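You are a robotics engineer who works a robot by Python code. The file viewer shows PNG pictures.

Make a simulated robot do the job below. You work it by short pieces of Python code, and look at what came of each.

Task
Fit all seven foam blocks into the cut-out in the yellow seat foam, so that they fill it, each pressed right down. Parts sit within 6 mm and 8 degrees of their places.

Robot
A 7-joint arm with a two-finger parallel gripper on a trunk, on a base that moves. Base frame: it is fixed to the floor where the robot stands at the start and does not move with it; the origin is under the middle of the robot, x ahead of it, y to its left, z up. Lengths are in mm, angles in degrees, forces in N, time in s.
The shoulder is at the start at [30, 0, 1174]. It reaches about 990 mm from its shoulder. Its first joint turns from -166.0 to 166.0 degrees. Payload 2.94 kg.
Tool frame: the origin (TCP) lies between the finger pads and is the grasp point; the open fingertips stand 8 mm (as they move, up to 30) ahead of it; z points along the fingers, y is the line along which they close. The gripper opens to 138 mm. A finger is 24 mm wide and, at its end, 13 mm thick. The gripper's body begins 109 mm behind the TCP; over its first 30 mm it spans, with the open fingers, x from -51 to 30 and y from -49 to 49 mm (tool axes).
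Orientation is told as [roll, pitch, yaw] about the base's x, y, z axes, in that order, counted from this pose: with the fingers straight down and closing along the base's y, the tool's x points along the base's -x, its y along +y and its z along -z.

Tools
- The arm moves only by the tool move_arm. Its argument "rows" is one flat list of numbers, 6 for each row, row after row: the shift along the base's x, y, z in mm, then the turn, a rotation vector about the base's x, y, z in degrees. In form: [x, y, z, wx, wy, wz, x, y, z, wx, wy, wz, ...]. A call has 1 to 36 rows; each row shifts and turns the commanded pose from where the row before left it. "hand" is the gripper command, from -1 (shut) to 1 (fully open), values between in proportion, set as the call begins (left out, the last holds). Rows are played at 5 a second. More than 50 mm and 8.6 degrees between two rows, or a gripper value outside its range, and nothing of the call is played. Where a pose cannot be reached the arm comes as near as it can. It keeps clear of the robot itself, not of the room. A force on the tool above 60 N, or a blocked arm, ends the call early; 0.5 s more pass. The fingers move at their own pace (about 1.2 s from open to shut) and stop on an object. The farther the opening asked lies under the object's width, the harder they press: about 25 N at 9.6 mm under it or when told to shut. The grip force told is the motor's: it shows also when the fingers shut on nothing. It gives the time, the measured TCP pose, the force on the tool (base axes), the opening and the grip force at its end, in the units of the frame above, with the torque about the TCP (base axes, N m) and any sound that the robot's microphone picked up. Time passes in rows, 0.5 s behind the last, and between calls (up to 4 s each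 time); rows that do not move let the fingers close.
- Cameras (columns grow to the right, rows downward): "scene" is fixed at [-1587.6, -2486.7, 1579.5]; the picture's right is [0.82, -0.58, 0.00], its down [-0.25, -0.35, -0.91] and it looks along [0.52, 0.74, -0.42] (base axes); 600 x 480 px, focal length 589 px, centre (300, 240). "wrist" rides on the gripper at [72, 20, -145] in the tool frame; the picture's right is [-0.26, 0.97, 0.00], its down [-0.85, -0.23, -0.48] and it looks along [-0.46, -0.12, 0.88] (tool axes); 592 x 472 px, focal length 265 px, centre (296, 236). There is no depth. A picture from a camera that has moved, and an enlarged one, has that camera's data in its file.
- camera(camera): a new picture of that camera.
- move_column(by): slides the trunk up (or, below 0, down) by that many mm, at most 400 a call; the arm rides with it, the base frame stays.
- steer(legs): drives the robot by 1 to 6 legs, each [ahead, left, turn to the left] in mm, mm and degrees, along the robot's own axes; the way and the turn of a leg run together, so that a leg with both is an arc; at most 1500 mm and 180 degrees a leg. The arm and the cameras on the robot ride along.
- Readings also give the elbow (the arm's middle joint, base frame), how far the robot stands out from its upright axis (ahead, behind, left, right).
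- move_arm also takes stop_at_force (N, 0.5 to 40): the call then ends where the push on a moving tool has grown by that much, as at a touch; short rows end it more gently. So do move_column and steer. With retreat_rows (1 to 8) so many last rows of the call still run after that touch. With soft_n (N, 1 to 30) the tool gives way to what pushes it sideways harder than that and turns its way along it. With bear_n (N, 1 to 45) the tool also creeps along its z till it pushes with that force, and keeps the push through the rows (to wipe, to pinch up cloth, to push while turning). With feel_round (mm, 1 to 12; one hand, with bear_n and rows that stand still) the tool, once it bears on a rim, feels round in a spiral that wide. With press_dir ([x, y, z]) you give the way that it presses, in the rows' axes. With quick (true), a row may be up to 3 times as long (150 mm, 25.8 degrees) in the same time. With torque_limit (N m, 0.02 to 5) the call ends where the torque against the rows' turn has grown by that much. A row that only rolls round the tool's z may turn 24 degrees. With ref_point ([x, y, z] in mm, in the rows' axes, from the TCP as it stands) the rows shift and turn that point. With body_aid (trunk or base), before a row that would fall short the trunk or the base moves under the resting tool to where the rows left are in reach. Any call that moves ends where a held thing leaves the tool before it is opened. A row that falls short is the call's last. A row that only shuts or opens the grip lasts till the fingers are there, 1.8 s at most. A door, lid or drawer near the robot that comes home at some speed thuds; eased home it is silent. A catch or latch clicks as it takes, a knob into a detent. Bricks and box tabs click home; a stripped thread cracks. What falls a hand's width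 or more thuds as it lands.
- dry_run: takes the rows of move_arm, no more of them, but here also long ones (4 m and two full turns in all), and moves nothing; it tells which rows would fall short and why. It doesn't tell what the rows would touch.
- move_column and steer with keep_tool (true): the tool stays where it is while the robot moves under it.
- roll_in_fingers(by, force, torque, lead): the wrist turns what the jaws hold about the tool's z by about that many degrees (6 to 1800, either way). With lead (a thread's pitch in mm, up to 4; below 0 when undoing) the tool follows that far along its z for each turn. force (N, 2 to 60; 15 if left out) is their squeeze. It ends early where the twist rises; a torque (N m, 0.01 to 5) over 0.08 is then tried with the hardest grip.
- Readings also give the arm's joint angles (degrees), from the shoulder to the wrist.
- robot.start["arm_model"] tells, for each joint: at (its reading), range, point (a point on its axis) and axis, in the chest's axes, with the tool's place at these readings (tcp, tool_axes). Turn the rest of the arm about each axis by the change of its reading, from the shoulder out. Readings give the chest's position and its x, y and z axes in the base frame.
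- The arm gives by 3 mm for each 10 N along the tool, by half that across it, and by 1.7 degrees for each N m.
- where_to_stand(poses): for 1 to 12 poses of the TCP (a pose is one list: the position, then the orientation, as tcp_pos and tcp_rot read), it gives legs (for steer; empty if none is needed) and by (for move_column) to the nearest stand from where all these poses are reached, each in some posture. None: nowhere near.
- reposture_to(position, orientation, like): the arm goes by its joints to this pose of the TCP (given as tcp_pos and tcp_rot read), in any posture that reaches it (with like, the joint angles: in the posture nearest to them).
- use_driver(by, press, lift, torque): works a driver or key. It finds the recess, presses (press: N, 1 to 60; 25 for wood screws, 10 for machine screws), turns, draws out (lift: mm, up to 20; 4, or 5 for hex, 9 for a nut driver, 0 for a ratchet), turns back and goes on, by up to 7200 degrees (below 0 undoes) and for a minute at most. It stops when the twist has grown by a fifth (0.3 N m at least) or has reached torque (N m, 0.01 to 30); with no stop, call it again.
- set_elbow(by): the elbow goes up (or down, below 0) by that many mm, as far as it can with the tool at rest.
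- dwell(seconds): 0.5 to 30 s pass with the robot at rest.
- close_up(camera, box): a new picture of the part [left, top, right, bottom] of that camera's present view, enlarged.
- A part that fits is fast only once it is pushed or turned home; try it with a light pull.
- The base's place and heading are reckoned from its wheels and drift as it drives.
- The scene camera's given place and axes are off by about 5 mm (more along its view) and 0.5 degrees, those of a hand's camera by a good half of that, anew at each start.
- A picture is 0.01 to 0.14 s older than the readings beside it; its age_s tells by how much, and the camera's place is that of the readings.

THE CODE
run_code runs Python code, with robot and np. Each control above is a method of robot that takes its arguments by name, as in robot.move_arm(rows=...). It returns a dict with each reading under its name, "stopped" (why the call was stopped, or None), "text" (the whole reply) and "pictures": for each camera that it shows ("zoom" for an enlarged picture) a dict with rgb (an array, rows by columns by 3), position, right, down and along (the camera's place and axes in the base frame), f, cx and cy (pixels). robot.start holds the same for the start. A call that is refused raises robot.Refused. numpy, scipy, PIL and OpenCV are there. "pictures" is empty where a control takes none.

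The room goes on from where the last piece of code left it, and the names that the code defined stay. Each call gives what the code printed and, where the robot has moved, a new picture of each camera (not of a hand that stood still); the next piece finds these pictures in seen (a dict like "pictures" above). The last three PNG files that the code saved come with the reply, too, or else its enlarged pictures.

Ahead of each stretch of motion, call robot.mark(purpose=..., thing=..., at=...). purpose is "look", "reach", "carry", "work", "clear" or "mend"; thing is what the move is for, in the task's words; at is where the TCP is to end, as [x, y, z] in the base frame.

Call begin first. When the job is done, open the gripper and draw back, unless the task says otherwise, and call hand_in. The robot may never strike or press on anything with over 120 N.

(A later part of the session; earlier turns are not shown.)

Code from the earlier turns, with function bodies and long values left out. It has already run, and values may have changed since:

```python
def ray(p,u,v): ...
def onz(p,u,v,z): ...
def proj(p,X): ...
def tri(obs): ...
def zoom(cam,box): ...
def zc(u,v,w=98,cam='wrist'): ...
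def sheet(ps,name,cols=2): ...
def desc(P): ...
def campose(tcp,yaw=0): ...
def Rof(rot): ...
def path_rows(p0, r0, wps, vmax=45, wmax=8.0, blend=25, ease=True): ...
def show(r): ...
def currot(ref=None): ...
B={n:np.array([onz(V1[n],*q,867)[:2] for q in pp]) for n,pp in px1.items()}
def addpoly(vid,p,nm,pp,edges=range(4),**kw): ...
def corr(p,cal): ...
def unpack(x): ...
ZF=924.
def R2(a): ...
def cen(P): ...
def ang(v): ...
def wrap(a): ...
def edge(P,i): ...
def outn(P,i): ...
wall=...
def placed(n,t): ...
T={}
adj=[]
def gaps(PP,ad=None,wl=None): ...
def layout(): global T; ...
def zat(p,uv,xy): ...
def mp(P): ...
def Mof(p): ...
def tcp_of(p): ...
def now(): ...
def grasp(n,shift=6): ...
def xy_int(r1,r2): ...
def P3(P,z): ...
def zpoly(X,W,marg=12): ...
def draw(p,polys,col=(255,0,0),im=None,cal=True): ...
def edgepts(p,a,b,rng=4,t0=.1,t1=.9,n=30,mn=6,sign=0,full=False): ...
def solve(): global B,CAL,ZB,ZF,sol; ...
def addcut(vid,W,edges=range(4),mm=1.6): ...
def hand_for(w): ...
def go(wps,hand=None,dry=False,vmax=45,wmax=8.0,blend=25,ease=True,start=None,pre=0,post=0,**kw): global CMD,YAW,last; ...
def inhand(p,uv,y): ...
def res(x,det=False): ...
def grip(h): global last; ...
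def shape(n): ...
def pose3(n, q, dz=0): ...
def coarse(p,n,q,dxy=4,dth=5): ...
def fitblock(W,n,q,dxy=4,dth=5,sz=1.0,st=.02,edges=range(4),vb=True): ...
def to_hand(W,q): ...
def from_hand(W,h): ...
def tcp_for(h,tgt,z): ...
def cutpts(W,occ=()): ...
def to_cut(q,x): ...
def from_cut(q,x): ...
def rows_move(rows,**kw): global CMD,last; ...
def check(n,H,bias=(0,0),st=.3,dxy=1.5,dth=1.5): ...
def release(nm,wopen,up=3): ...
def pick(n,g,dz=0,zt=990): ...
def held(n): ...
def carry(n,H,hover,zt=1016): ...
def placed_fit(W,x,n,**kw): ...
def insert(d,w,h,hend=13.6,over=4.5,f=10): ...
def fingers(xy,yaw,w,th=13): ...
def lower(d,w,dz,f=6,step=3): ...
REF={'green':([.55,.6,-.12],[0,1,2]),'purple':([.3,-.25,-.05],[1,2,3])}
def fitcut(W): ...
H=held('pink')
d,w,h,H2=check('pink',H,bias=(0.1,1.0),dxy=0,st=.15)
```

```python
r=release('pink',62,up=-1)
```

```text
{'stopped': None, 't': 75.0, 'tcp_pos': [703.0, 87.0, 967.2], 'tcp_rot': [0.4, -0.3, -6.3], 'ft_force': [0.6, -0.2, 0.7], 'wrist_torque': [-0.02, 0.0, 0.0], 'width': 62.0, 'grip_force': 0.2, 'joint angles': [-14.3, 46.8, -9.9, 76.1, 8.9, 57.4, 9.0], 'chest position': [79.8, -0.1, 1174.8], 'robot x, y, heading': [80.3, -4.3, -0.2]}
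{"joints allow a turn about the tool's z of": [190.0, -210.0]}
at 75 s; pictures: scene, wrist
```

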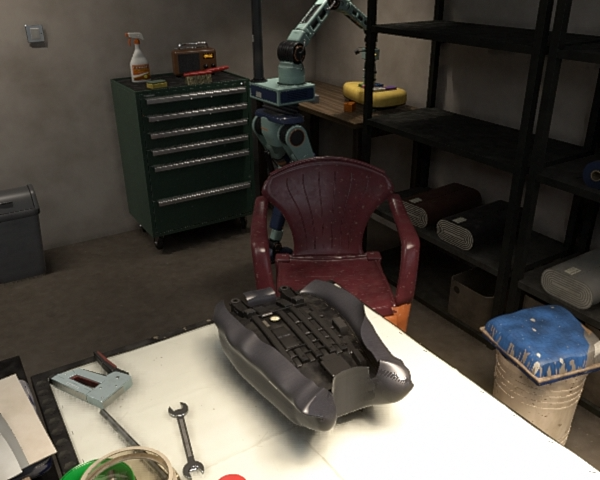

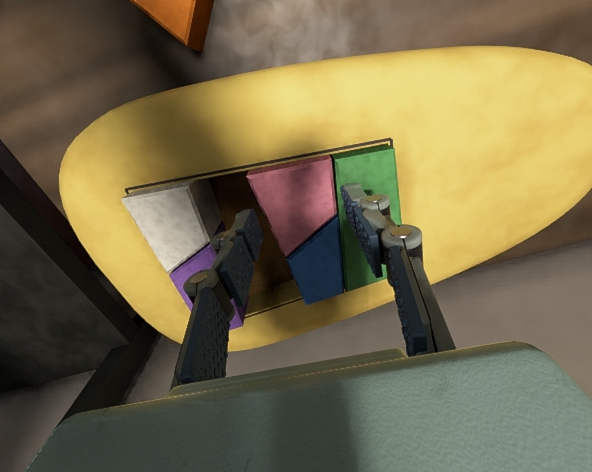

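```python
t,e,W=now();print(t,e);x=fitcut(W);q,im=placed_fit(W,x,'pink',dxy=3,dth=4,sz=1);sheet([im,placed_fit(W,x,'blue')[1],zpoly(P3(B['cut'],ZF+14),W)],'a.png')
```

```text
[702.7  86.  966.9] [ 0.3 -0.3 -6.3]
rim pts [(93, 80), (2, 0), (31, 31), (0, 0)]
cut offset [0.73, 0.25, 0.2, 0.04] res by edge [[-0.0, 0.02], [-0.0, 0.03]] ref res [ 0.  -0.2  0.   0.  -0.1 -0.   0.6 -0.1  0.1 -0.5  0.3 -0.2]
pink fit [697.55, 86.01, 933.88, 46.68, -0.0, 0.0] edges [0, 1, 2, 3] res px [-0.  -0.3  0.3  0.  -0.4 -0.2  0.3  0.2]
   PLACED pink off [-0.35, 0.21, 0.79] h 14.52 tilt [-0.  0.]
blue fit [757.08, 83.1, 933.31, -171.74, 0.0, 0.0] edges [0, 1, 2, 3] res px [ 0.  -0.1  0.2 -0.3 -0.3  0.2 -0.  -0.1]
   PLACED blue off [0.54, 0.74, -0.6] h 13.95 tilt [0. 0.]
at 75 s; pictures: a.png
```

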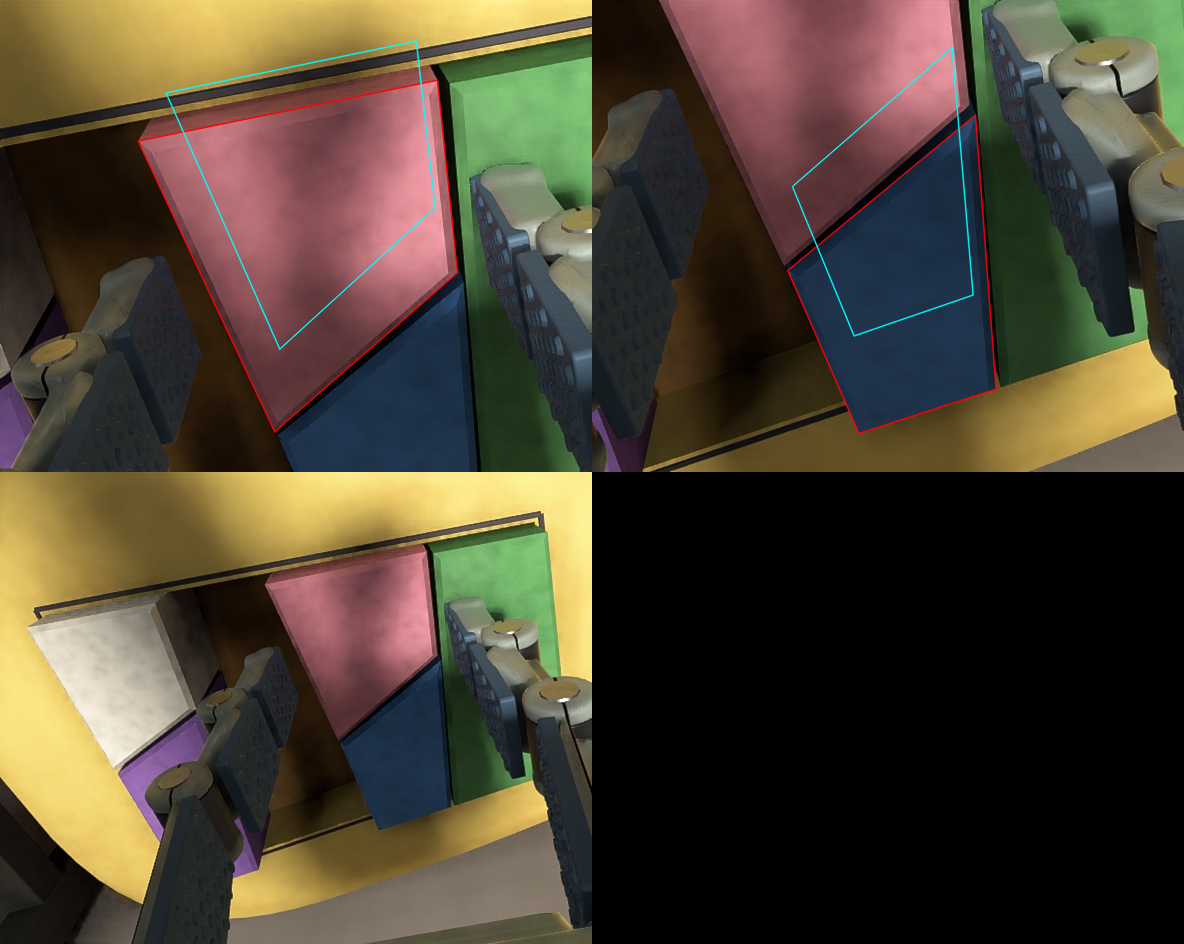

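```python
def press(n,xy,drag=(0,0)):
    t,e,_=now();robot.mark(purpose='work',thing=n+' foam block',at=[float(xy[0]),float(xy[1]),963])
    dd=np.array(xy)-t[:2]
    rows_move([[*(dd*.2),4,0,0,0],[*(dd*.4),1.5,0,0,0],[*(dd*.4),0,0,0,0]],hand=-1)
    dz=t[2]+5.5-955.5
    return rows_move([[0,0,-(dz-8)/2,0,0,0]]*2+[[drag[0]/4,drag[1]/4,-2,0,0,0]]*4,stop_at_force=14)
def liftoff(n):
    t,e,_=now();robot.mark(purpose='clear',thing=n+' foam block',at=[float(t[0]),float(t[1]),976]);return rows_move([[0,0,6,0,0,0],[0,0,12,0,0,0]])
r=press('pink',(697,85),(0,1.))
if r['tcp_pos'][2]<966 and (r['stopped'] or r['ft_force'][2]>5):
    liftoff('pink');g=grasp('orange',4);print(g);pick('orange',g,dz=.5,zt=992)
```

```text
{'stopped': None, 't': 75.9, 'tcp_pos': [698.2, 87.1, 972.4], 'tcp_rot': [0.4, -0.5, -6.4], 'ft_force': [0.3, -0.7, 0.0], 'wrist_torque': [0.03, 0.03, -0.01], 'width': 0.0, 'grip_force': 17.8, 'joint angles': [-14.6, 45.5, -10.0, 77.6, 8.8, 57.2, 9.1], 'chest position': [79.7, -0.1, 1174.8], 'robot x, y, heading': [80.3, -4.3, -0.2]}
{"joints allow a turn about the tool's z of": [190.0, -220.0]}
{'stopped': "stopped in row 6: the force on the tool changed by as much as was asked; the commanded pose now lies on the row's line, as far along as the tool got", 't': 77.8, 'tcp_pos': [697.2, 86.6, 964.1], 'tcp_rot': [0.4, -0.4, -6.3], 'ft_force': [0.5, -0.3, 3.4], 'wrist_torque': [0.0, 0.0, -0.02], 'width': 0.0, 'grip_force': 17.5, 'joint angles': [-14.4, 46.1, -9.8, 77.9, 8.8, 56.3, 9.0], 'chest position': [79.7, -0.1, 1174.7], 'robot x, y, heading': [80.3, -4.3, -0.2]}
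{"joints allow a turn about the tool's z of": [190.0, -220.0], 'stopped in row 6': "the force on the tool changed by as much as was asked; the commanded pose now lies on the row's line, as far along as the tool got"}
{'stopped': None, 't': 78.7, 'tcp_pos': [695.8, 86.9, 982.8], 'tcp_rot': [0.4, -0.4, -6.4], 'ft_force': [0.1, 0.0, 0.0], 'wrist_torque': [-0.01, -0.03, 0.0], 'width': 0.0, 'grip_force': 17.8, 'joint angles': [-14.6, 44.5, -9.9, 77.7, 8.5, 58.0, 9.2], 'chest position': [79.8, -0.1, 1174.8], 'robot x, y, heading': [80.3, -4.3, -0.2]}
{"joints allow a turn about the tool's z of": [190.0, -220.0]}
{'xy': array([525.5,  50.2]), 'yaw': np.float64(35.928375448834885), 'w': np.float64(57.811738127197295), 'ext': [[-12.0, 24.0], [-31.0, 34.0]]}
aim [525.5  50.2 881.8] [ 0.   0.  35.9] sum of rows [528.3  51.9 869.7   0.7   0.1  35.8]
{'stopped': None, 't': 81.1, 'tcp_pos': [527.3, 51.7, 882.6], 'tcp_rot': [-0.1, 0.3, 35.9], 'ft_force': [0.2, 0.2, 0.4], 'wrist_torque': [-0.01, 0.01, -0.02], 'width': 83.3, 'grip_force': 0.1, 'joint angles': [-7.6, 34.8, -0.5, 118.3, 0.2, 27.1, -29.0], 'chest position': [79.6, -0.1, 1174.8], 'robot x, y, heading': [80.3, -4.3, -0.2]}
{"joints allow a turn about the tool's z of": [260.0, -200.0]}
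{'stopped': None, 't': 81.8, 'tcp_pos': [528.4, 50.8, 881.6], 'tcp_rot': [-0.1, 0.3, 35.9], 'ft_force': [0.7, -0.3, 0.3], 'wrist_torque': [0.0, -0.01, 0.0], 'width': 57.7, 'grip_force': 24.4, 'joint angles': [-7.6, 34.9, -0.5, 118.3, 0.2, 26.9, -29.0], 'chest position': [79.8, -0.1, 1174.8], 'robot x, y, heading': [80.3, -4.3, -0.2]}
{'mean force': [0.01, -0.08, 0.42], "joints allow a turn about the tool's z of": [260.0, -200.0]}
at 82 s; pictures: scene, wrist
```

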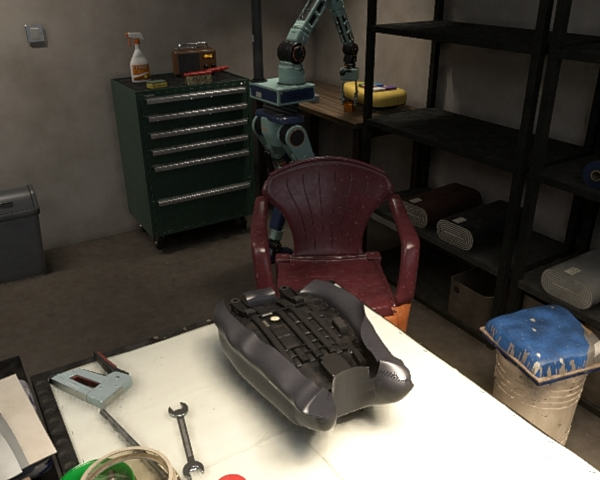

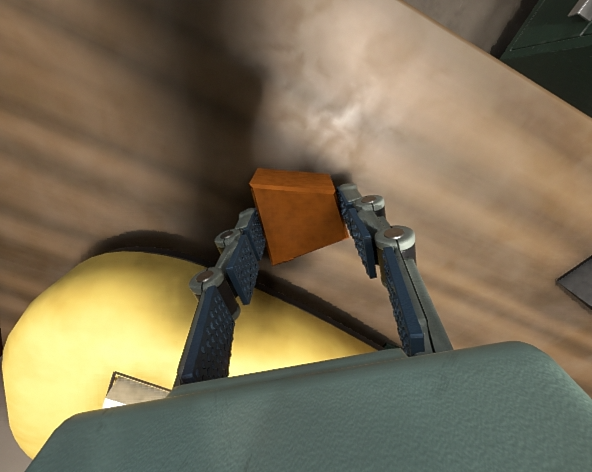

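```python
H=held('orange')
if abs(H[0][2]+20.5)<2.6: r=carry('orange',H,52,zt=1022)
```

```text
orange fit [530.5, 50.55, 861.18, 0.05, -0.0, 0.0] edges [0, 1, 2, 3] res px [ 0.1  0.2 -0.6  0.3  0.1  0.2  0.3 -0.4]
was [530.2  50.6] in hand [  3.   -1.4 -20.2] [  0.2  -0.3 -35.9]
aim [ 762.3   29.3 1004.8] [ 0.   0.  -6.6] sum of rows [763.2  31.2 993.2   0.9  -0.1  -6.8]
{'stopped': None, 't': 84.2, 'tcp_pos': [764.2, 30.7, 1005.9], 'tcp_rot': [-0.1, 0.0, -6.9], 'ft_force': [-0.6, 0.0, -0.2], 'wrist_torque': [-0.02, -0.02, -0.01], 'width': 57.7, 'grip_force': 25.1, 'joint angles': [-6.6, 54.6, -8.5, 54.1, 7.3, 71.6, 6.1], 'chest position': [79.8, -0.1, 1174.8], 'robot x, y, heading': [80.3, -4.3, -0.2]}
{"joints allow a turn about the tool's z of": [180.0, -200.0]}
at 84 s; pictures: scene, wrist, b.png
```

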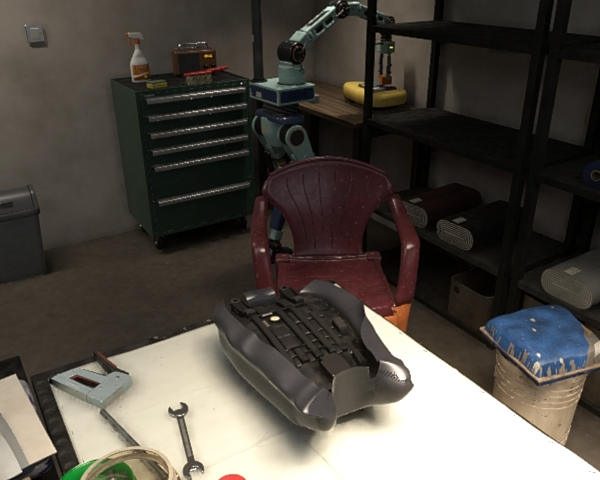

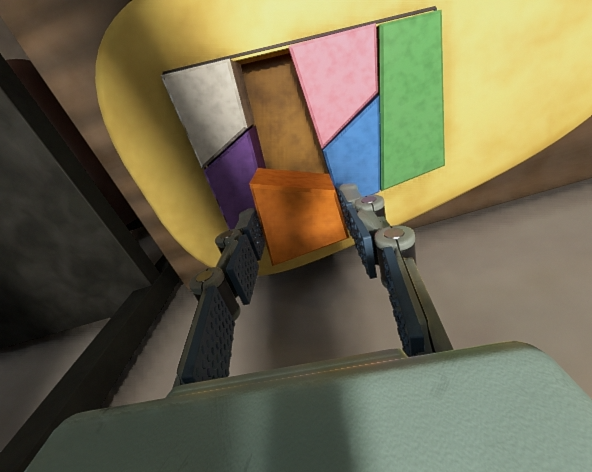

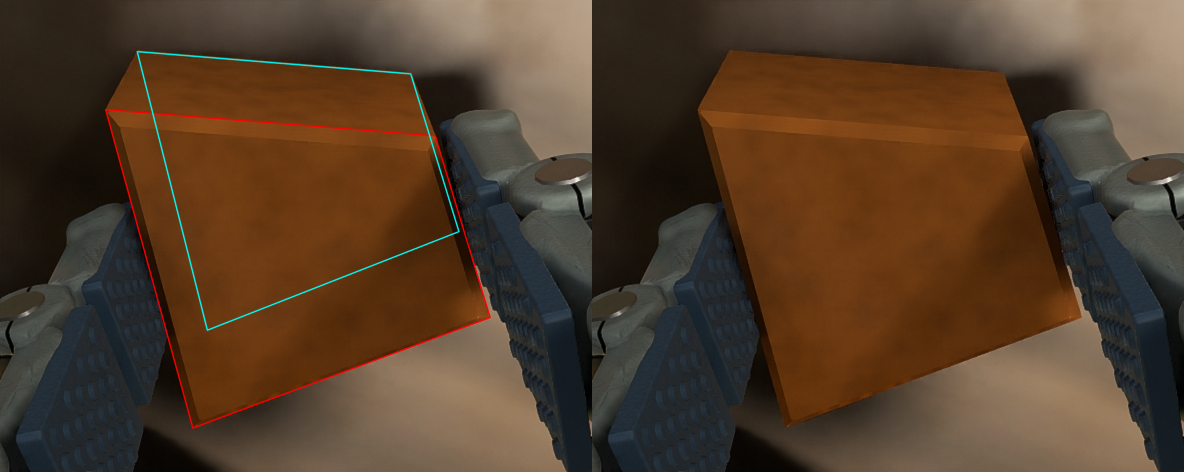

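```python
t,e,W=now();x=fitcut(W)
sheet([placed_fit(W,x,n)[1] for n in['pink','white']],'b.png')
d,w,h,H2=check('orange',H,bias=(-.2,.1),st=.15)
```

```text
rim pts [(42, 3), (0, 0), (0, 0), (0, 0)]
cut offset [1.01, 0.98, 0.5, -0.21] res by edge [[0.01, 0.01]] ref res [-0.1  0.  -0.1  0.1  1.   0.   0.1  0.1  0.1  0. ]
pink fit [698.02, 86.56, 934.66, 46.38, -0.0, -0.0] edges [0, 1, 2, 3] res px [ 0.1 -0.5 -0.4  0.3 -0.2 -0.2  0.1 -0.2]
   PLACED pink off [-0.29, -0.1, 0.74] h 14.99 tilt [-0. -0.]
white fit [679.95, -7.76, 934.48, -45.24, 0.0, 0.0] edges [0, 1, 2, 3] res px [-0.4 -0.1  0.2  0.1 -0.4 -0.2  0.1  0. ]
   PLACED white off [-0.48, -0.09, 0.15] h 14.82 tilt [0. 0.]
rim pts [(42, 3), (0, 0), (0, 0), (0, 0)]
cut offset [1.01, 0.98, 0.51, -0.21] res by edge [[0.01, 0.01]] ref res [-0.1  0.  -0.1  0.1  1.  -0.   0.1  0.1  0.1  0. ]
orange fit [767.29, 28.95, 986.53, -42.94, 0.05, -0.18] edges [0, 1, 2, 3] res px [-0.1  0.2 -0.5  0.4  0.   0.1  0.4 -0.4]
tcp [ 764.5   30.7 1006.6] [-0.04, 0.0, -7.0] in hand [  3.   -1.3 -20.1] [  0.2  -0.1 -35.9]
NEED shift [-1.47, -0.36] turn [-0.05, 0.18, 0.21] top edge over foam 66.85
at 84 s; pictures: b.png, a.png
```

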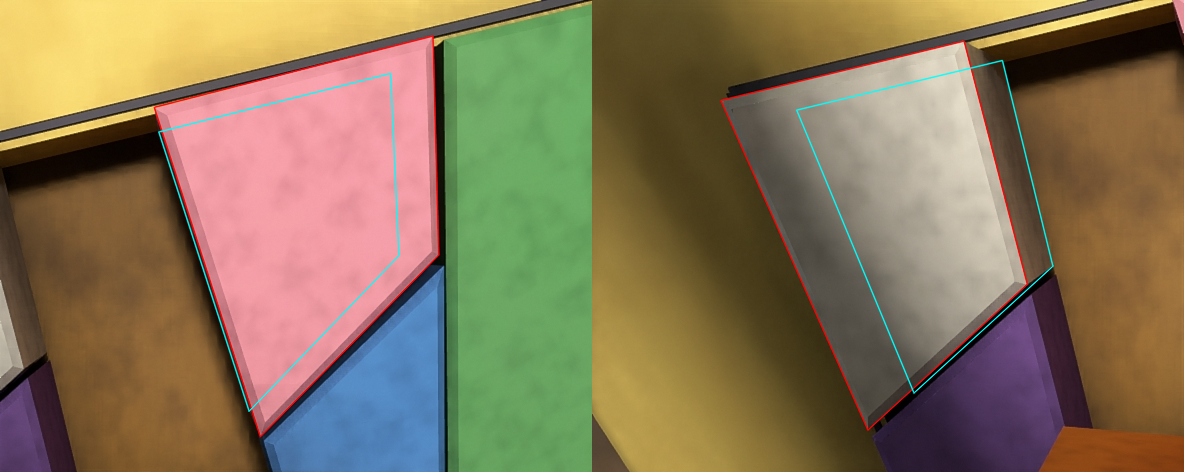

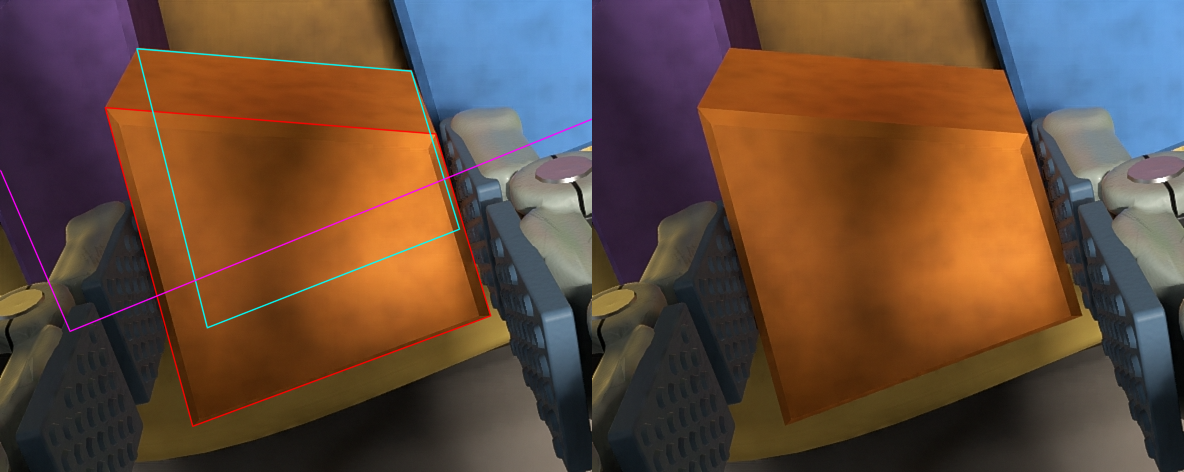

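```python
REF['white']=([-.45,-.1,.1],[1,2,3]);REF['purple']=([.3,-.25,-.05],[0,1,3])
d,w,h,H2=check('orange',H,bias=(0,.1),st=.15,dxy=0)
if np.abs(d[:2]-[-1.3,-.36]).max()<.8: r=lower(d*[.85,1,1],w,h-47)
```

```text
rim pts [(41, 2), (0, 0), (0, 0), (0, 0)]
cut offset [0.98, 0.91, 0.74, -0.13] res by edge [[0.02, 0.0]] ref res [-0.  -0.  -0.   0.1  1.  -0.1  1.7  1.8  0.2  0.2 -0.  -0.1 -0.  -0.   0.  -0.   0.1  0.1]
orange fit [767.29, 28.95, 986.53, -42.94, 0.05, -0.18] edges [0, 1, 2, 3] res px [-0.1  0.2 -0.5  0.4  0.   0.1  0.4 -0.4]
tcp [ 764.5   30.7 1006.6] [-0.04, 0.0, -7.0] in hand [  3.   -1.3 -20.1] [  0.2  -0.1 -35.9]
NEED shift [-1.26, -0.39] turn [-0.05, 0.18, 0.29] top edge over foam 66.62
{'stopped': None, 't': 86.0, 'tcp_pos': [760.4, 30.1, 985.1], 'tcp_rot': [0.0, -0.2, -6.7], 'ft_force': [0.0, 0.6, -0.3], 'wrist_torque': [0.03, 0.05, 0.02], 'width': 57.7, 'grip_force': 25.0, 'joint angles': [-6.7, 54.9, -8.4, 57.1, 7.3, 68.4, 5.9], 'chest position': [79.8, -0.1, 1174.8], 'robot x, y, heading': [80.3, -4.3, -0.2]}
{"joints allow a turn about the tool's z of": [180.0, -200.0]}
at 86 s; pictures: scene, wrist, a.png
```

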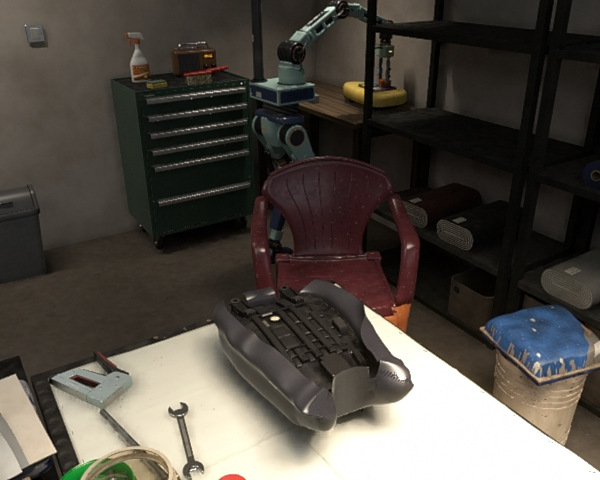

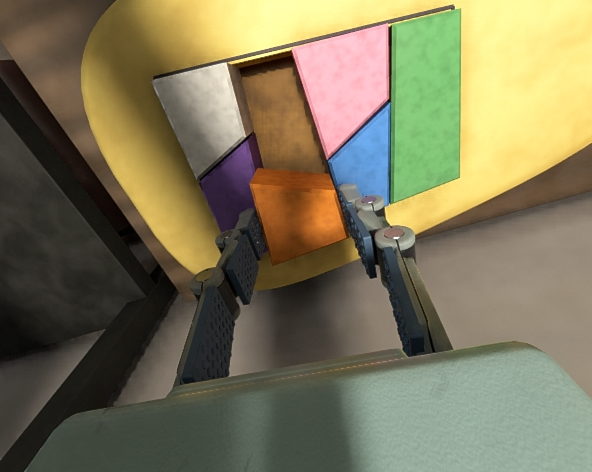

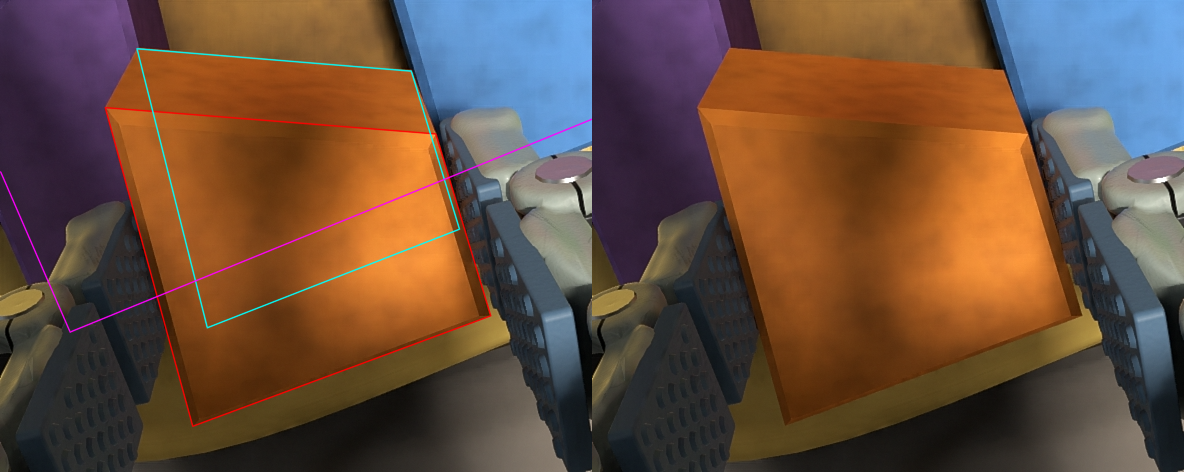

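```python
d,w,h,H2=check('orange',H,bias=(0,.1),dxy=0,st=.15)
```

```text
rim pts [(40, 5), (0, 0), (0, 0), (0, 0)]
cut offset [0.1, -0.73, 0.6, -0.13] res by edge [[-0.0, 0.02]] ref res [-0.1 -0.  -0.1  0.1  1.  -0.1  1.7  1.8  0.2  0.3  0.1 -0.2 -0.  -0.   0.  -0.   0.1  0.1]
orange fit [761.97, 26.9, 965.5, -42.85, -0.03, -0.29] edges [0, 1, 2, 3] res px [-0.1  0.2 -0.4  0.3  0.   0.1  0.3 -0.4]
tcp [759.2  28.6 985.6] [-0.12, -0.1, -6.92] in hand [  3.   -1.3 -20.1] [  0.2  -0.1 -35.9]
NEED shift [3.22, -0.0] turn [0.03, 0.29, 0.2] top edge over foam 45.73
at 86 s; pictures: a.png
```

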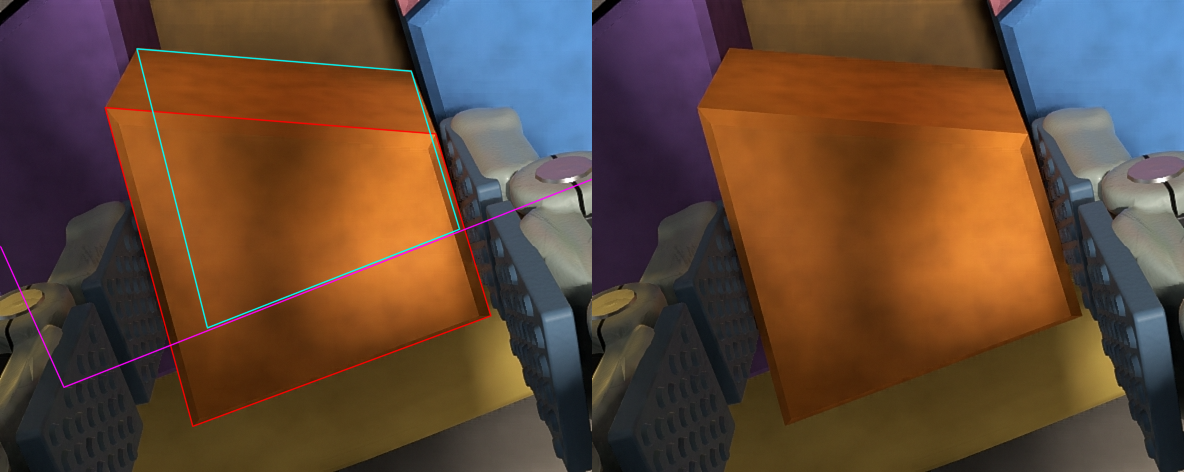

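```python
r=rows_move([np.r_[.5,0,-(h-28.6)/6,w*.12]]*6,stop_at_force=6)
```

```text
{'stopped': None, 't': 87.6, 'tcp_pos': [763.6, 29.5, 968.5], 'tcp_rot': [0.1, -0.1, -6.4], 'ft_force': [0.5, -0.3, 0.0], 'wrist_torque': [0.05, -0.02, 0.03], 'width': 57.7, 'grip_force': 25.0, 'joint angles': [-6.5, 56.7, -8.1, 56.3, 7.3, 67.3, 5.4], 'chest position': [79.7, -0.2, 1174.8], 'robot x, y, heading': [80.3, -4.3, -0.2]}
{"joints allow a turn about the tool's z of": [180.0, -200.0]}
at 88 s; pictures: scene, wrist
```

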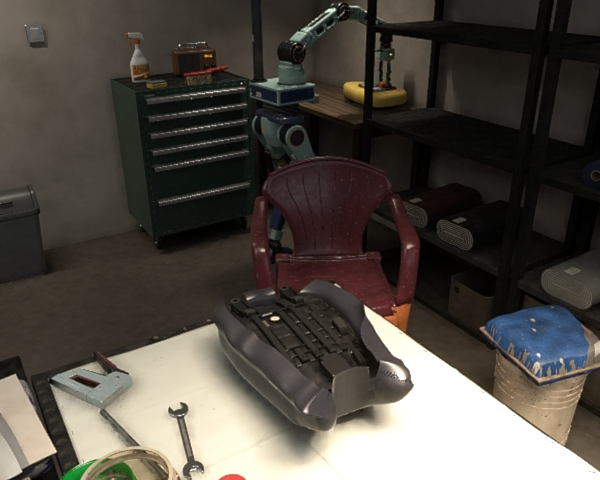

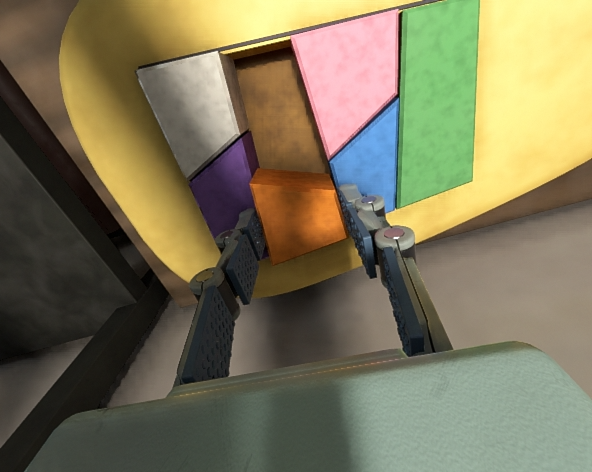

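```python
REF['purple']=([.3,-.25,-.05],[1,3]);d,w,h,H2=check('orange',H,bias=(0,.1),dxy=0,st=.15)
```

```text
rim pts [(47, 5), (0, 0), (0, 0), (2, 1)]
cut offset [-0.42, 1.04, 1.35, -0.03] res by edge [[0.0, 0.02], [-0.01, 0.0]] ref res [ 0.  -0.  -0.   0.1  1.  -0.1 -0.9 -0.7 -0.2 -0.3 -0.  -0.   0.  -0.   0.   0.1]
orange fit [765.21, 28.49, 949.4, -42.23, 0.07, -0.16] edges [0, 1, 2, 3] res px [-0.   0.2 -0.3  0.1  0.1  0.1  0.2 -0.3]
tcp [762.4  30.2 969.5] [-0.02, 0.05, -6.31] in hand [  2.9  -1.3 -20. ] [  0.2  -0.1 -35.9]
NEED shift [-0.51, 0.3] turn [-0.07, 0.16, -0.32] top edge over foam 28.89
at 88 s; pictures: a.png
```

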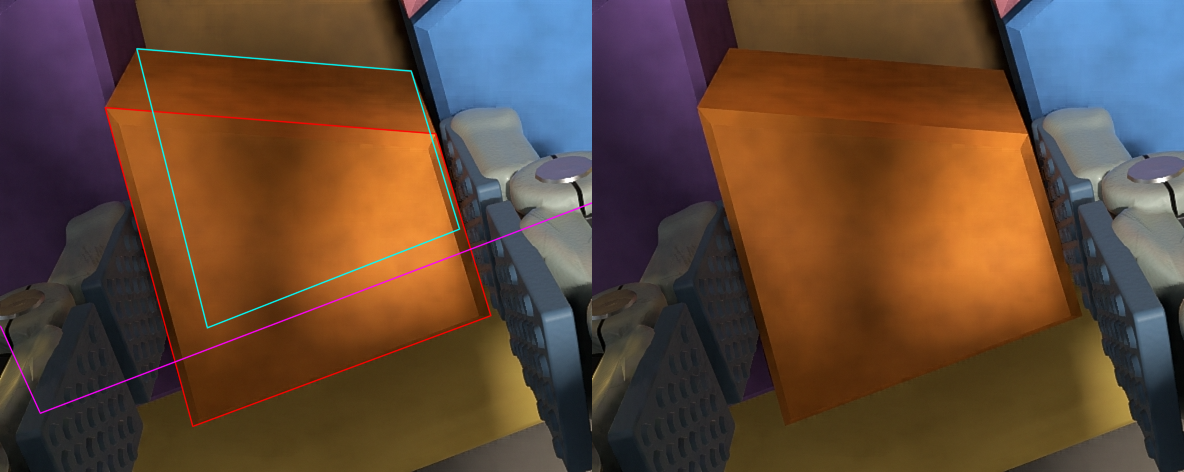

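```python
r=release('orange',67,up=0)
```

```text
{'stopped': None, 't': 88.1, 'tcp_pos': [763.4, 29.1, 968.8], 'tcp_rot': [0.1, -0.1, -6.4], 'ft_force': [-1.0, 0.9, 0.2], 'wrist_torque': [-0.01, 0.01, -0.01], 'width': 67.2, 'grip_force': 0.1, 'joint angles': [-6.5, 56.6, -8.1, 56.6, 7.3, 67.2, 5.3], 'chest position': [79.8, -0.2, 1174.8], 'robot x, y, heading': [80.3, -4.3, -0.2]}
{'mean force': [0.08, -0.01, 0.18], "joints allow a turn about the tool's z of": [180.0, -200.0]}
at 88 s; pictures: scene, wrist
```

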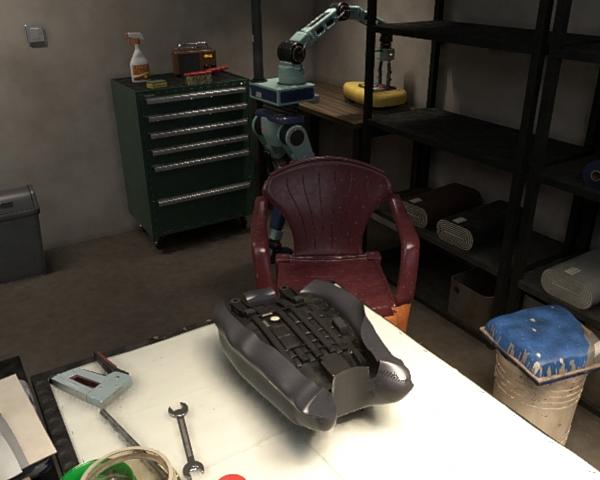

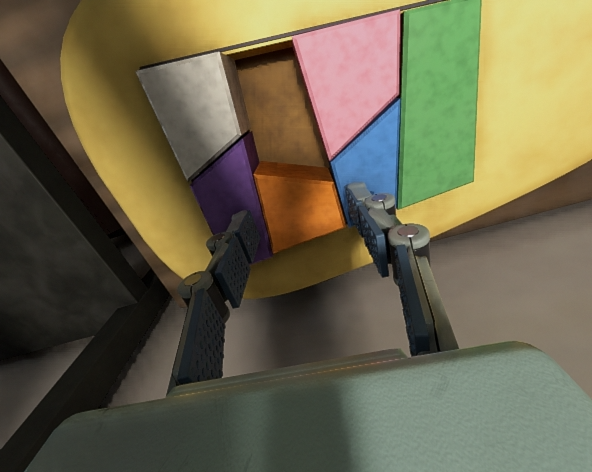

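```python
t,e,W=now();print(t,e);x=fitcut(W);Q={};ims=[]
for n in['orange','pink','white']:
    Q[n],im=placed_fit(W,x,n,dxy=3,dth=3,sz=.5);ims.append(im)
sheet(ims+[zpoly(P3(B['cut'],ZF+14),W)],'a.png')
```

```text
[761.8  28.  968.9] [-0.1 -0.  -6.4]
rim pts [(46, 6), (0, 0), (1, 1), (1, 1)]
cut offset [-0.37, -0.48, 0.77, -0.14] res by edge [[0.0, 0.1], [0.06, 0.0], [0.04, 0.0]] ref res [-0.1 -0.1 -0.1  0.1  1.  -0.1  0.3  0.  -0.  -0.2  0.  -0.   0.1 -0.   0.1  0.1]
orange fit [763.32, 26.96, 933.71, -43.3, 0.0, 0.0] edges [0, 1, 2, 3] res px [ 0.2  0.2 -0.5  0.1  0.1  0.3  0.1 -0.3]
   PLACED orange off [-1.29, -0.11, -0.64] h 13.77 tilt [0. 0.]
pink fit [696.71, 85.22, 934.4, 46.47, 0.0, 0.0] edges [0, 1, 2, 3] res px [-0.2 -0.2  0.2 -0.1 -0.4 -0.1  0.2  0.1]
   PLACED pink off [-0.18, 0.06, 0.76] h 14.47 tilt [0. 0.]
white fit [678.59, -9.07, 934.54, -45.26, 0.0, 0.0] edges [0, 1, 2, 3] res px [-0.3 -0.1  0.2  0.2 -0.4 -0.2  0.1  0.1]
   PLACED white off [-0.53, 0.11, 0.06] h 14.61 tilt [0. 0.]
at 88 s; pictures: a.png
```

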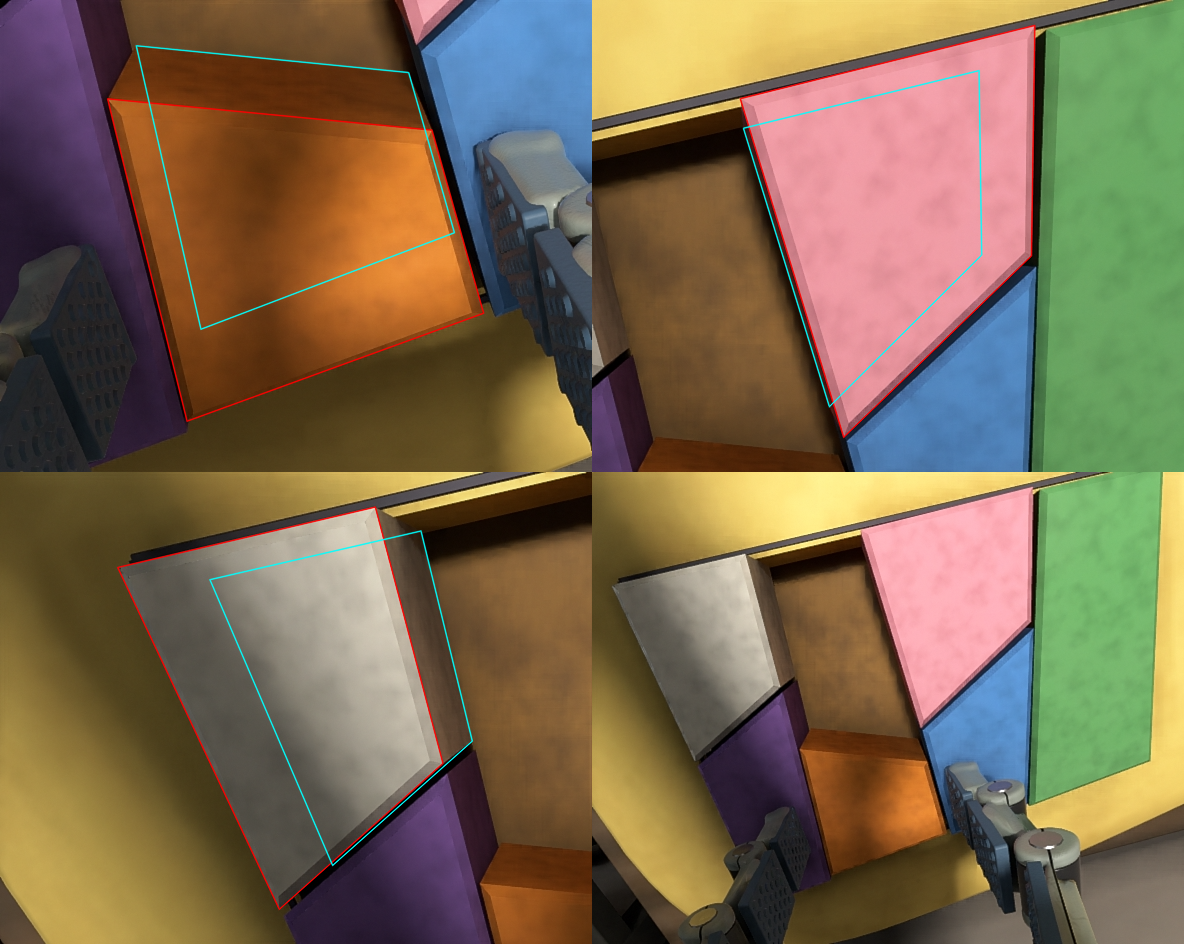

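```python
t,e,_=now();robot.mark(purpose='work',thing='orange foam block',at=[761,28,963])
dd=np.array([758,28])-t[:2]
r=rows_move([[*(dd*.5),3,0,0,0],[*(dd*.5),1,0,0,0],[0,0,0,0,0,0]],hand=-1)
dz=t[2]+4-957.5
r=rows_move([[0,0,-(dz-6)/2,0,0,0]]*2+[[0,0,-2.5,0,0,0],[1.2,0,-1.5,0,0,0],[1.3,0,-1,0,0,0],[1.2,0,-1,0,0,0]],stop_at_force=16)
```

```text
{'stopped': None, 't': 89.0, 'tcp_pos': [761.2, 29.5, 972.6], 'tcp_rot': [0.1, -0.1, -6.4], 'ft_force': [0.4, -0.2, -0.5], 'wrist_torque': [0.03, 0.0, 0.0], 'width': 0.0, 'grip_force': 17.9, 'joint angles': [-6.6, 55.7, -8.1, 57.7, 7.3, 66.9, 5.3], 'chest position': [79.8, -0.1, 1174.8], 'robot x, y, heading': [80.3, -4.3, -0.2]}
{"joints allow a turn about the tool's z of": [180.0, -200.0]}
{'stopped': None, 't': 90.3, 'tcp_pos': [760.9, 28.8, 964.8], 'tcp_rot': [0.0, 0.1, -6.3], 'ft_force': [-7.4, 1.1, 13.3], 'wrist_torque': [0.0, 0.2, -0.02], 'width': 0.0, 'grip_force': 19.0, 'joint angles': [-6.4, 57.0, -8.0, 56.8, 7.4, 66.8, 5.3], 'chest position': [78.0, -0.0, 1175.5], 'robot x, y, heading': [80.2, -4.3, -0.2]}
{"joints allow a turn about the tool's z of": [180.0, -200.0]}
at 90 s; pictures: scene, wrist
```

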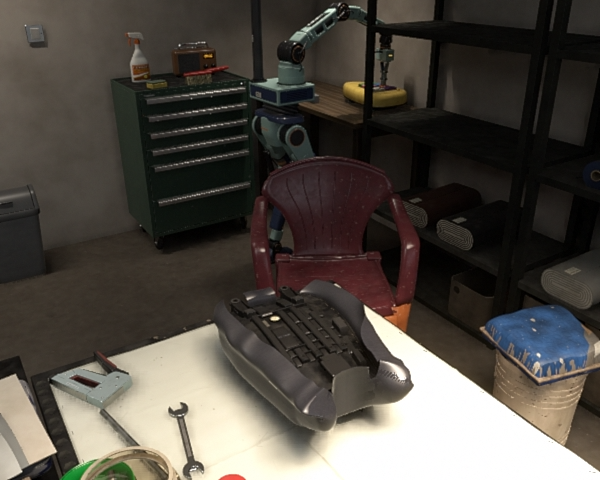

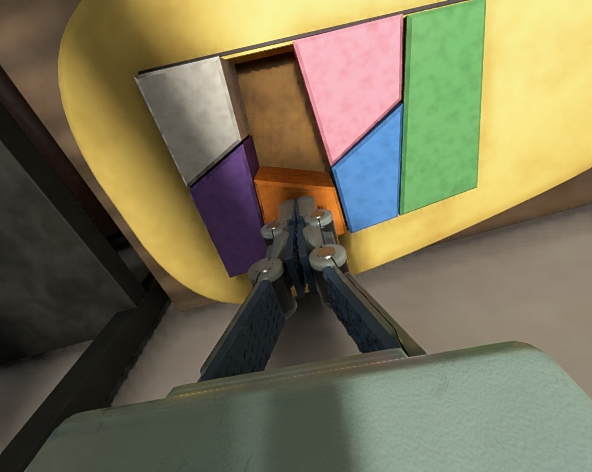

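```python
t,e,W=now();print(t,e);x=fitcut(W);q,im=placed_fit(W,x,'orange',dxy=2,dth=2,sz=.1,edges=[0,1,3]);sheet([im,zc(300,200)],'a.png')
```

```text
[759.4  30.5 963.3] [-0.   0.1 -6.5]
rim pts [(46, 3), (0, 0), (2, 1), (1, 1)]
cut offset [-0.17, 1.71, -0.29, -0.15] res by edge [[0.01, 0.0], [-0.01, 0.0], [-0.01, 0.0]] ref res [-0.1 -0.   0.   0.1  1.  -0.1  1.1  0.8 -0.  -0.2 -0.  -0.   0.  -0.   0.1  0.1]
orange fit [763.51, 29.05, 932.54, -43.49, -0.0, -0.0] edges [0, 1, 3] res px [ 0.4 -0.2 -0.4 -0.5 -0.9 -0.1]
   PLACED orange off [-1.31, -0.2, -0.82] h 13.67 tilt [-0. -0.]
at 90 s; pictures: a.png
```

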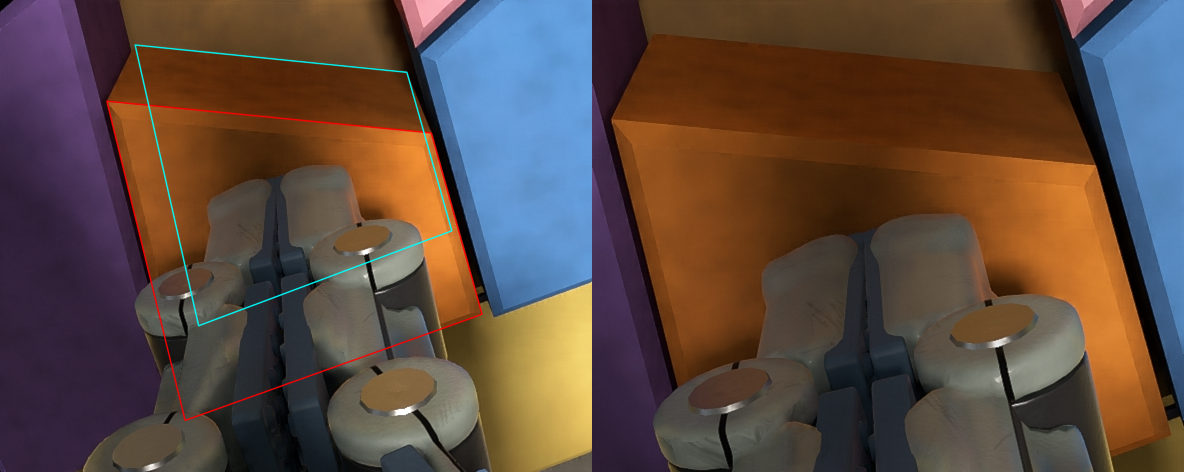

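```python
robot.mark(purpose='clear',thing='orange foam block',at=[762,28,976])
r=rows_move([[.3,0,2.5,0,0,0],[.3,0,2.5,0,0,0],[0,0,3.5,0,0,0],[0,0,10,0,0,0]])
```

```text
{'stopped': None, 't': 91.5, 'tcp_pos': [764.0, 28.0, 975.7], 'tcp_rot': [0.0, -0.1, -6.4], 'ft_force': [0.0, 0.2, 0.7], 'wrist_torque': [0.02, 0.01, 0.02], 'width': 0.0, 'grip_force': 18.4, 'joint angles': [-6.4, 56.4, -8.1, 55.8, 7.2, 68.1, 5.4], 'chest position': [78.4, 0.9, 1173.9], 'robot x, y, heading': [80.3, -4.3, -0.2]}
{"joints allow a turn about the tool's z of": [180.0, -200.0]}
at 91 s; pictures: scene, wrist
```

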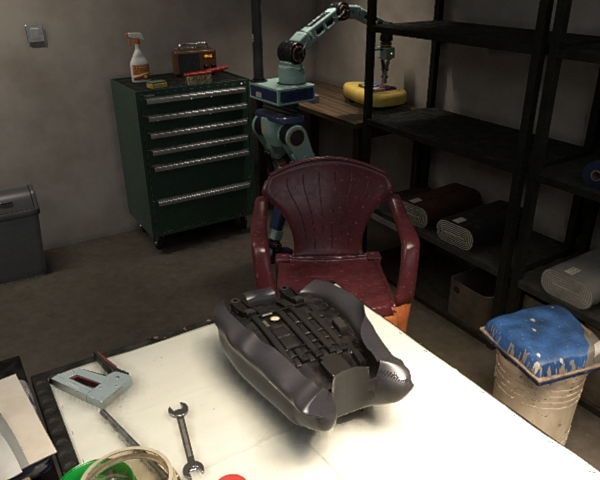

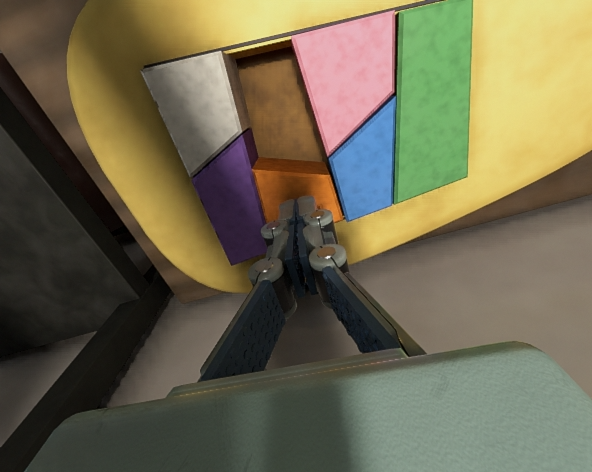

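```python
t,e,W=now();print(t,e);x=fitcut(W);Q['orange'],im=placed_fit(W,x,'orange',dxy=2,dth=2,sz=.1,edges=[0,1,3]);ims=[im]
for n in['blue','purple','pink','white']:
    Q[n],im=placed_fit(W,x,n,sz=.3);ims.append(im)
sheet(ims[:4],'a.png')
ad=[a for a in adj if 'grey' in a];wl=[a for a in wall if 'grey' in a]
PP={n:placed(n,np.r_[q[:2],q[3]]) for n,q in Q.items()};PP['cut']=B['cut']
def gg(o): PP['grey']=placed('grey',T['grey']+o);a,b=gaps(PP,ad,wl);return np.r_[a.ravel(),b.ravel()]
from scipy.optimize import minimize
so=minimize(lambda o:np.log(np.exp(-6*gg(o)).sum()),np.zeros(3),method='BFGS');print(ad,np.round(so.x,2).tolist(),gg(so.x));GB=so.x
```

```text
[763.   28.9 975.4] [ 0.  -0.1 -6.4]
rim pts [(46, 4), (0, 0), (4, 0), (0, 0)]
cut offset [-0.48, 0.46, 0.43, -0.13] res by edge [[-0.0, 0.01]] ref res [-0.  -0.  -0.   0.1  1.  -0.1 -0.3  0.5 -0.3  0.1  0.   0.   0.  -0.1 -0.  -0. ]
orange fit [761.96, 27.5, 933.13, -42.06, -0.0, 0.0] edges [0, 1, 3] res px [-0.   0.1 -0.3  0.  -0.  -0.2]
   PLACED orange off [-2.57, -0.51, 0.59] h 13.54 tilt [-0.  0.]
blue fit [755.89, 83.2, 933.48, -171.92, 0.0, -0.0] edges [0, 1, 2, 3] res px [-0.  -0.   0.  -0.3 -0.3  0.1 -0.3 -0.1]
   PLACED blue off [0.49, 0.72, -0.62] h 13.89 tilt [ 0. -0.]
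purple fit [748.88, -17.15, 933.52, -1.52, -0.0, 0.0] edges [0, 1, 2, 3] res px [-0.3  0.2  0.3 -0.8 -0.2  0.2 -0.5 -0.1]
   PLACED purple off [-0.02, -0.14, 0.42] h 13.93 tilt [-0.  0.]
pink fit [696.55, 86.11, 933.92, 46.49, 0.0, 0.0] edges [0, 1, 2, 3] res px [-0.3 -0.4  0.2 -0.2 -0.6 -0.2  0.1  0.1]
   PLACED pink off [-0.23, 0.02, 0.76] h 14.33 tilt [0. 0.]
white fit [678.47, -8.24, 933.73, -45.22, 0.0, 0.0] edges [0, 1, 2, 3] res px [-0.4 -0.1  0.3  0.2 -0.5 -0.2  0.1  0.1]
   PLACED white off [-0.58, 0.02, 0.08] h 14.14 tilt [0. 0.]
[('orange', 0, 'grey', 1), ('purple', 1, 'grey', 2), ('blue', 1, 'grey', 0), ('grey', 2, 'white', 1), ('grey', 0, 'pink', 0)] [-0.44, 0.82, 0.61] [ 0.1  0.1  2.4  2.6  0.7  0.9  2.   1.5  0.2  0.5  0.5 -0. ]
at 91 s; pictures: a.png
```

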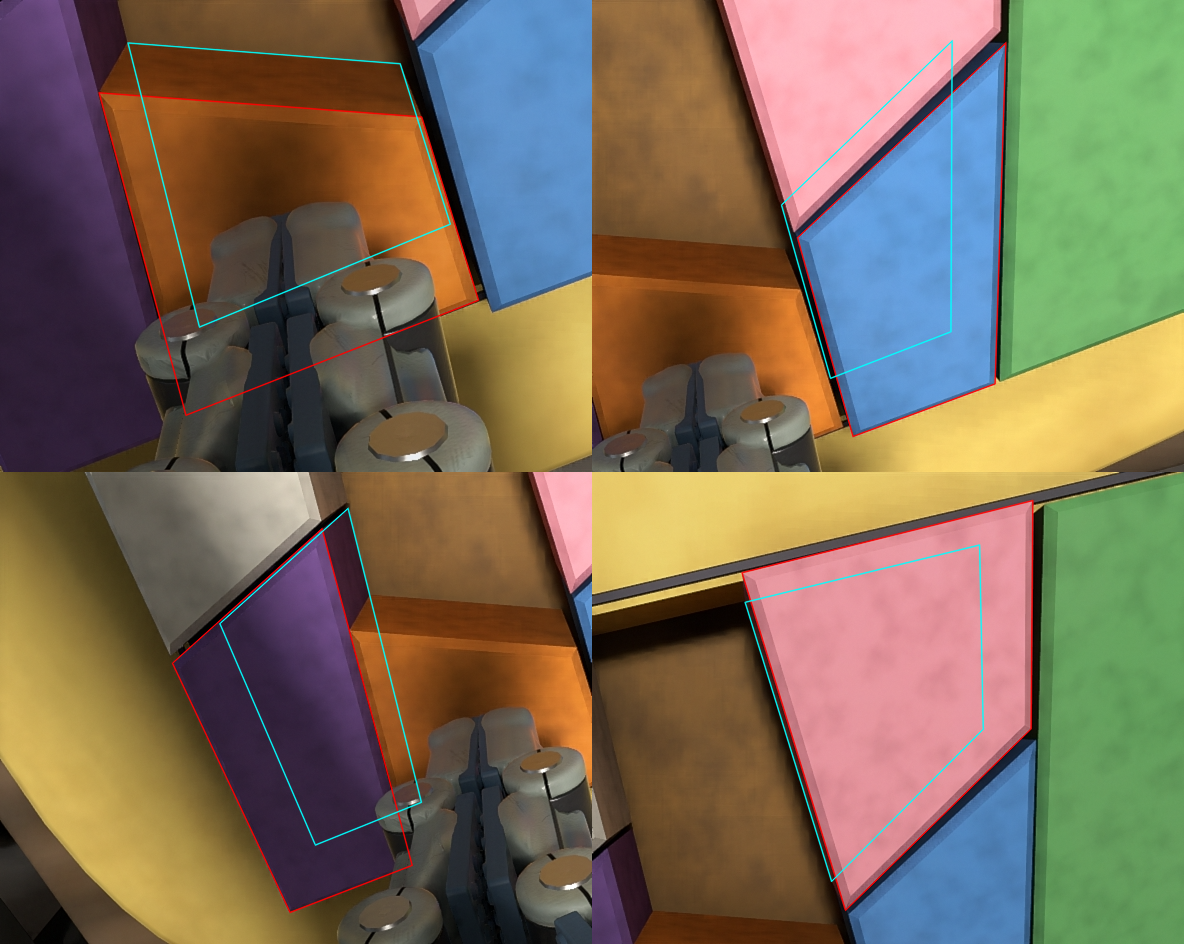

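```python
a,b=edge(PP['orange'],0);print(PP['orange'],PP['pink'],PP['purple'])
yc=35.;corner=R2(e[2])@[12,-11.5];xe=a[0]+(b[0]-a[0])*(yc+corner[1]-a[1])/(b[1]-a[1]);xc=xe-corner[0];print('touch at tcp x',xc)
robot.mark(purpose='mend',thing='orange foam block',at=[float(xc+3.5),yc,944])
r=go([((xc-9,yc+.5,978),e[2]),((xc-9,yc+.5,944),e[2])],vmax=15,blend=8,stop_at_force=5)
if r['stopped'] is None: r=rows_move([[3.5,-.2,0,0,0,0]]*2+[[1.7,0,0,0,0,0]]*4,stop_at_force=4)
```

```text
[[725.1   8.1]
 [749.2  58. ]
 [786.2  57.2]
 [789.2  -4.1]] [[736.3  60.6]
 [664.7  62.1]
 [675.  119.3]
 [713.9 111. ]] [[716.3 -36.2]
 [701.8  12.5]
 [791.5  -4.7]
 [793.3 -44.6]]
touch at tcp x 721.2576390195849
aim [712.3  35.5 944. ] [ 0.   0.  -6.4] sum of rows [714.8  37.4 932.1   0.8   0.3  -6.4]
{'stopped': None, 't': 95.1, 'tcp_pos': [713.6, 35.6, 944.7], 'tcp_rot': [0.0, 0.0, -6.4], 'ft_force': [-0.2, -0.3, 0.5], 'wrist_torque': [0.02, 0.0, 0.01], 'width': 0.0, 'grip_force': 17.5, 'joint angles': [-9.2, 49.7, -9.5, 74.6, 8.7, 56.4, 4.3], 'chest position': [78.6, 0.9, 1173.5], 'robot x, y, heading': [80.3, -4.3, -0.2]}
{"joints allow a turn about the tool's z of": [190.0, -210.0]}
{'stopped': None, 't': 96.8, 'tcp_pos': [727.3, 36.3, 944.1], 'tcp_rot': [0.0, 0.2, -6.2], 'ft_force': [-4.1, 2.0, 0.6], 'wrist_torque': [0.0, 0.08, -0.04], 'width': 0.0, 'grip_force': 18.4, 'joint angles': [-8.7, 52.2, -9.4, 69.8, 8.8, 59.0, 4.5], 'chest position': [78.1, 1.1, 1173.5], 'robot x, y, heading': [80.2, -4.3, -0.2]}
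{"joints allow a turn about the tool's z of": [190.0, -200.0]}
at 97 s; pictures: scene, wrist
```

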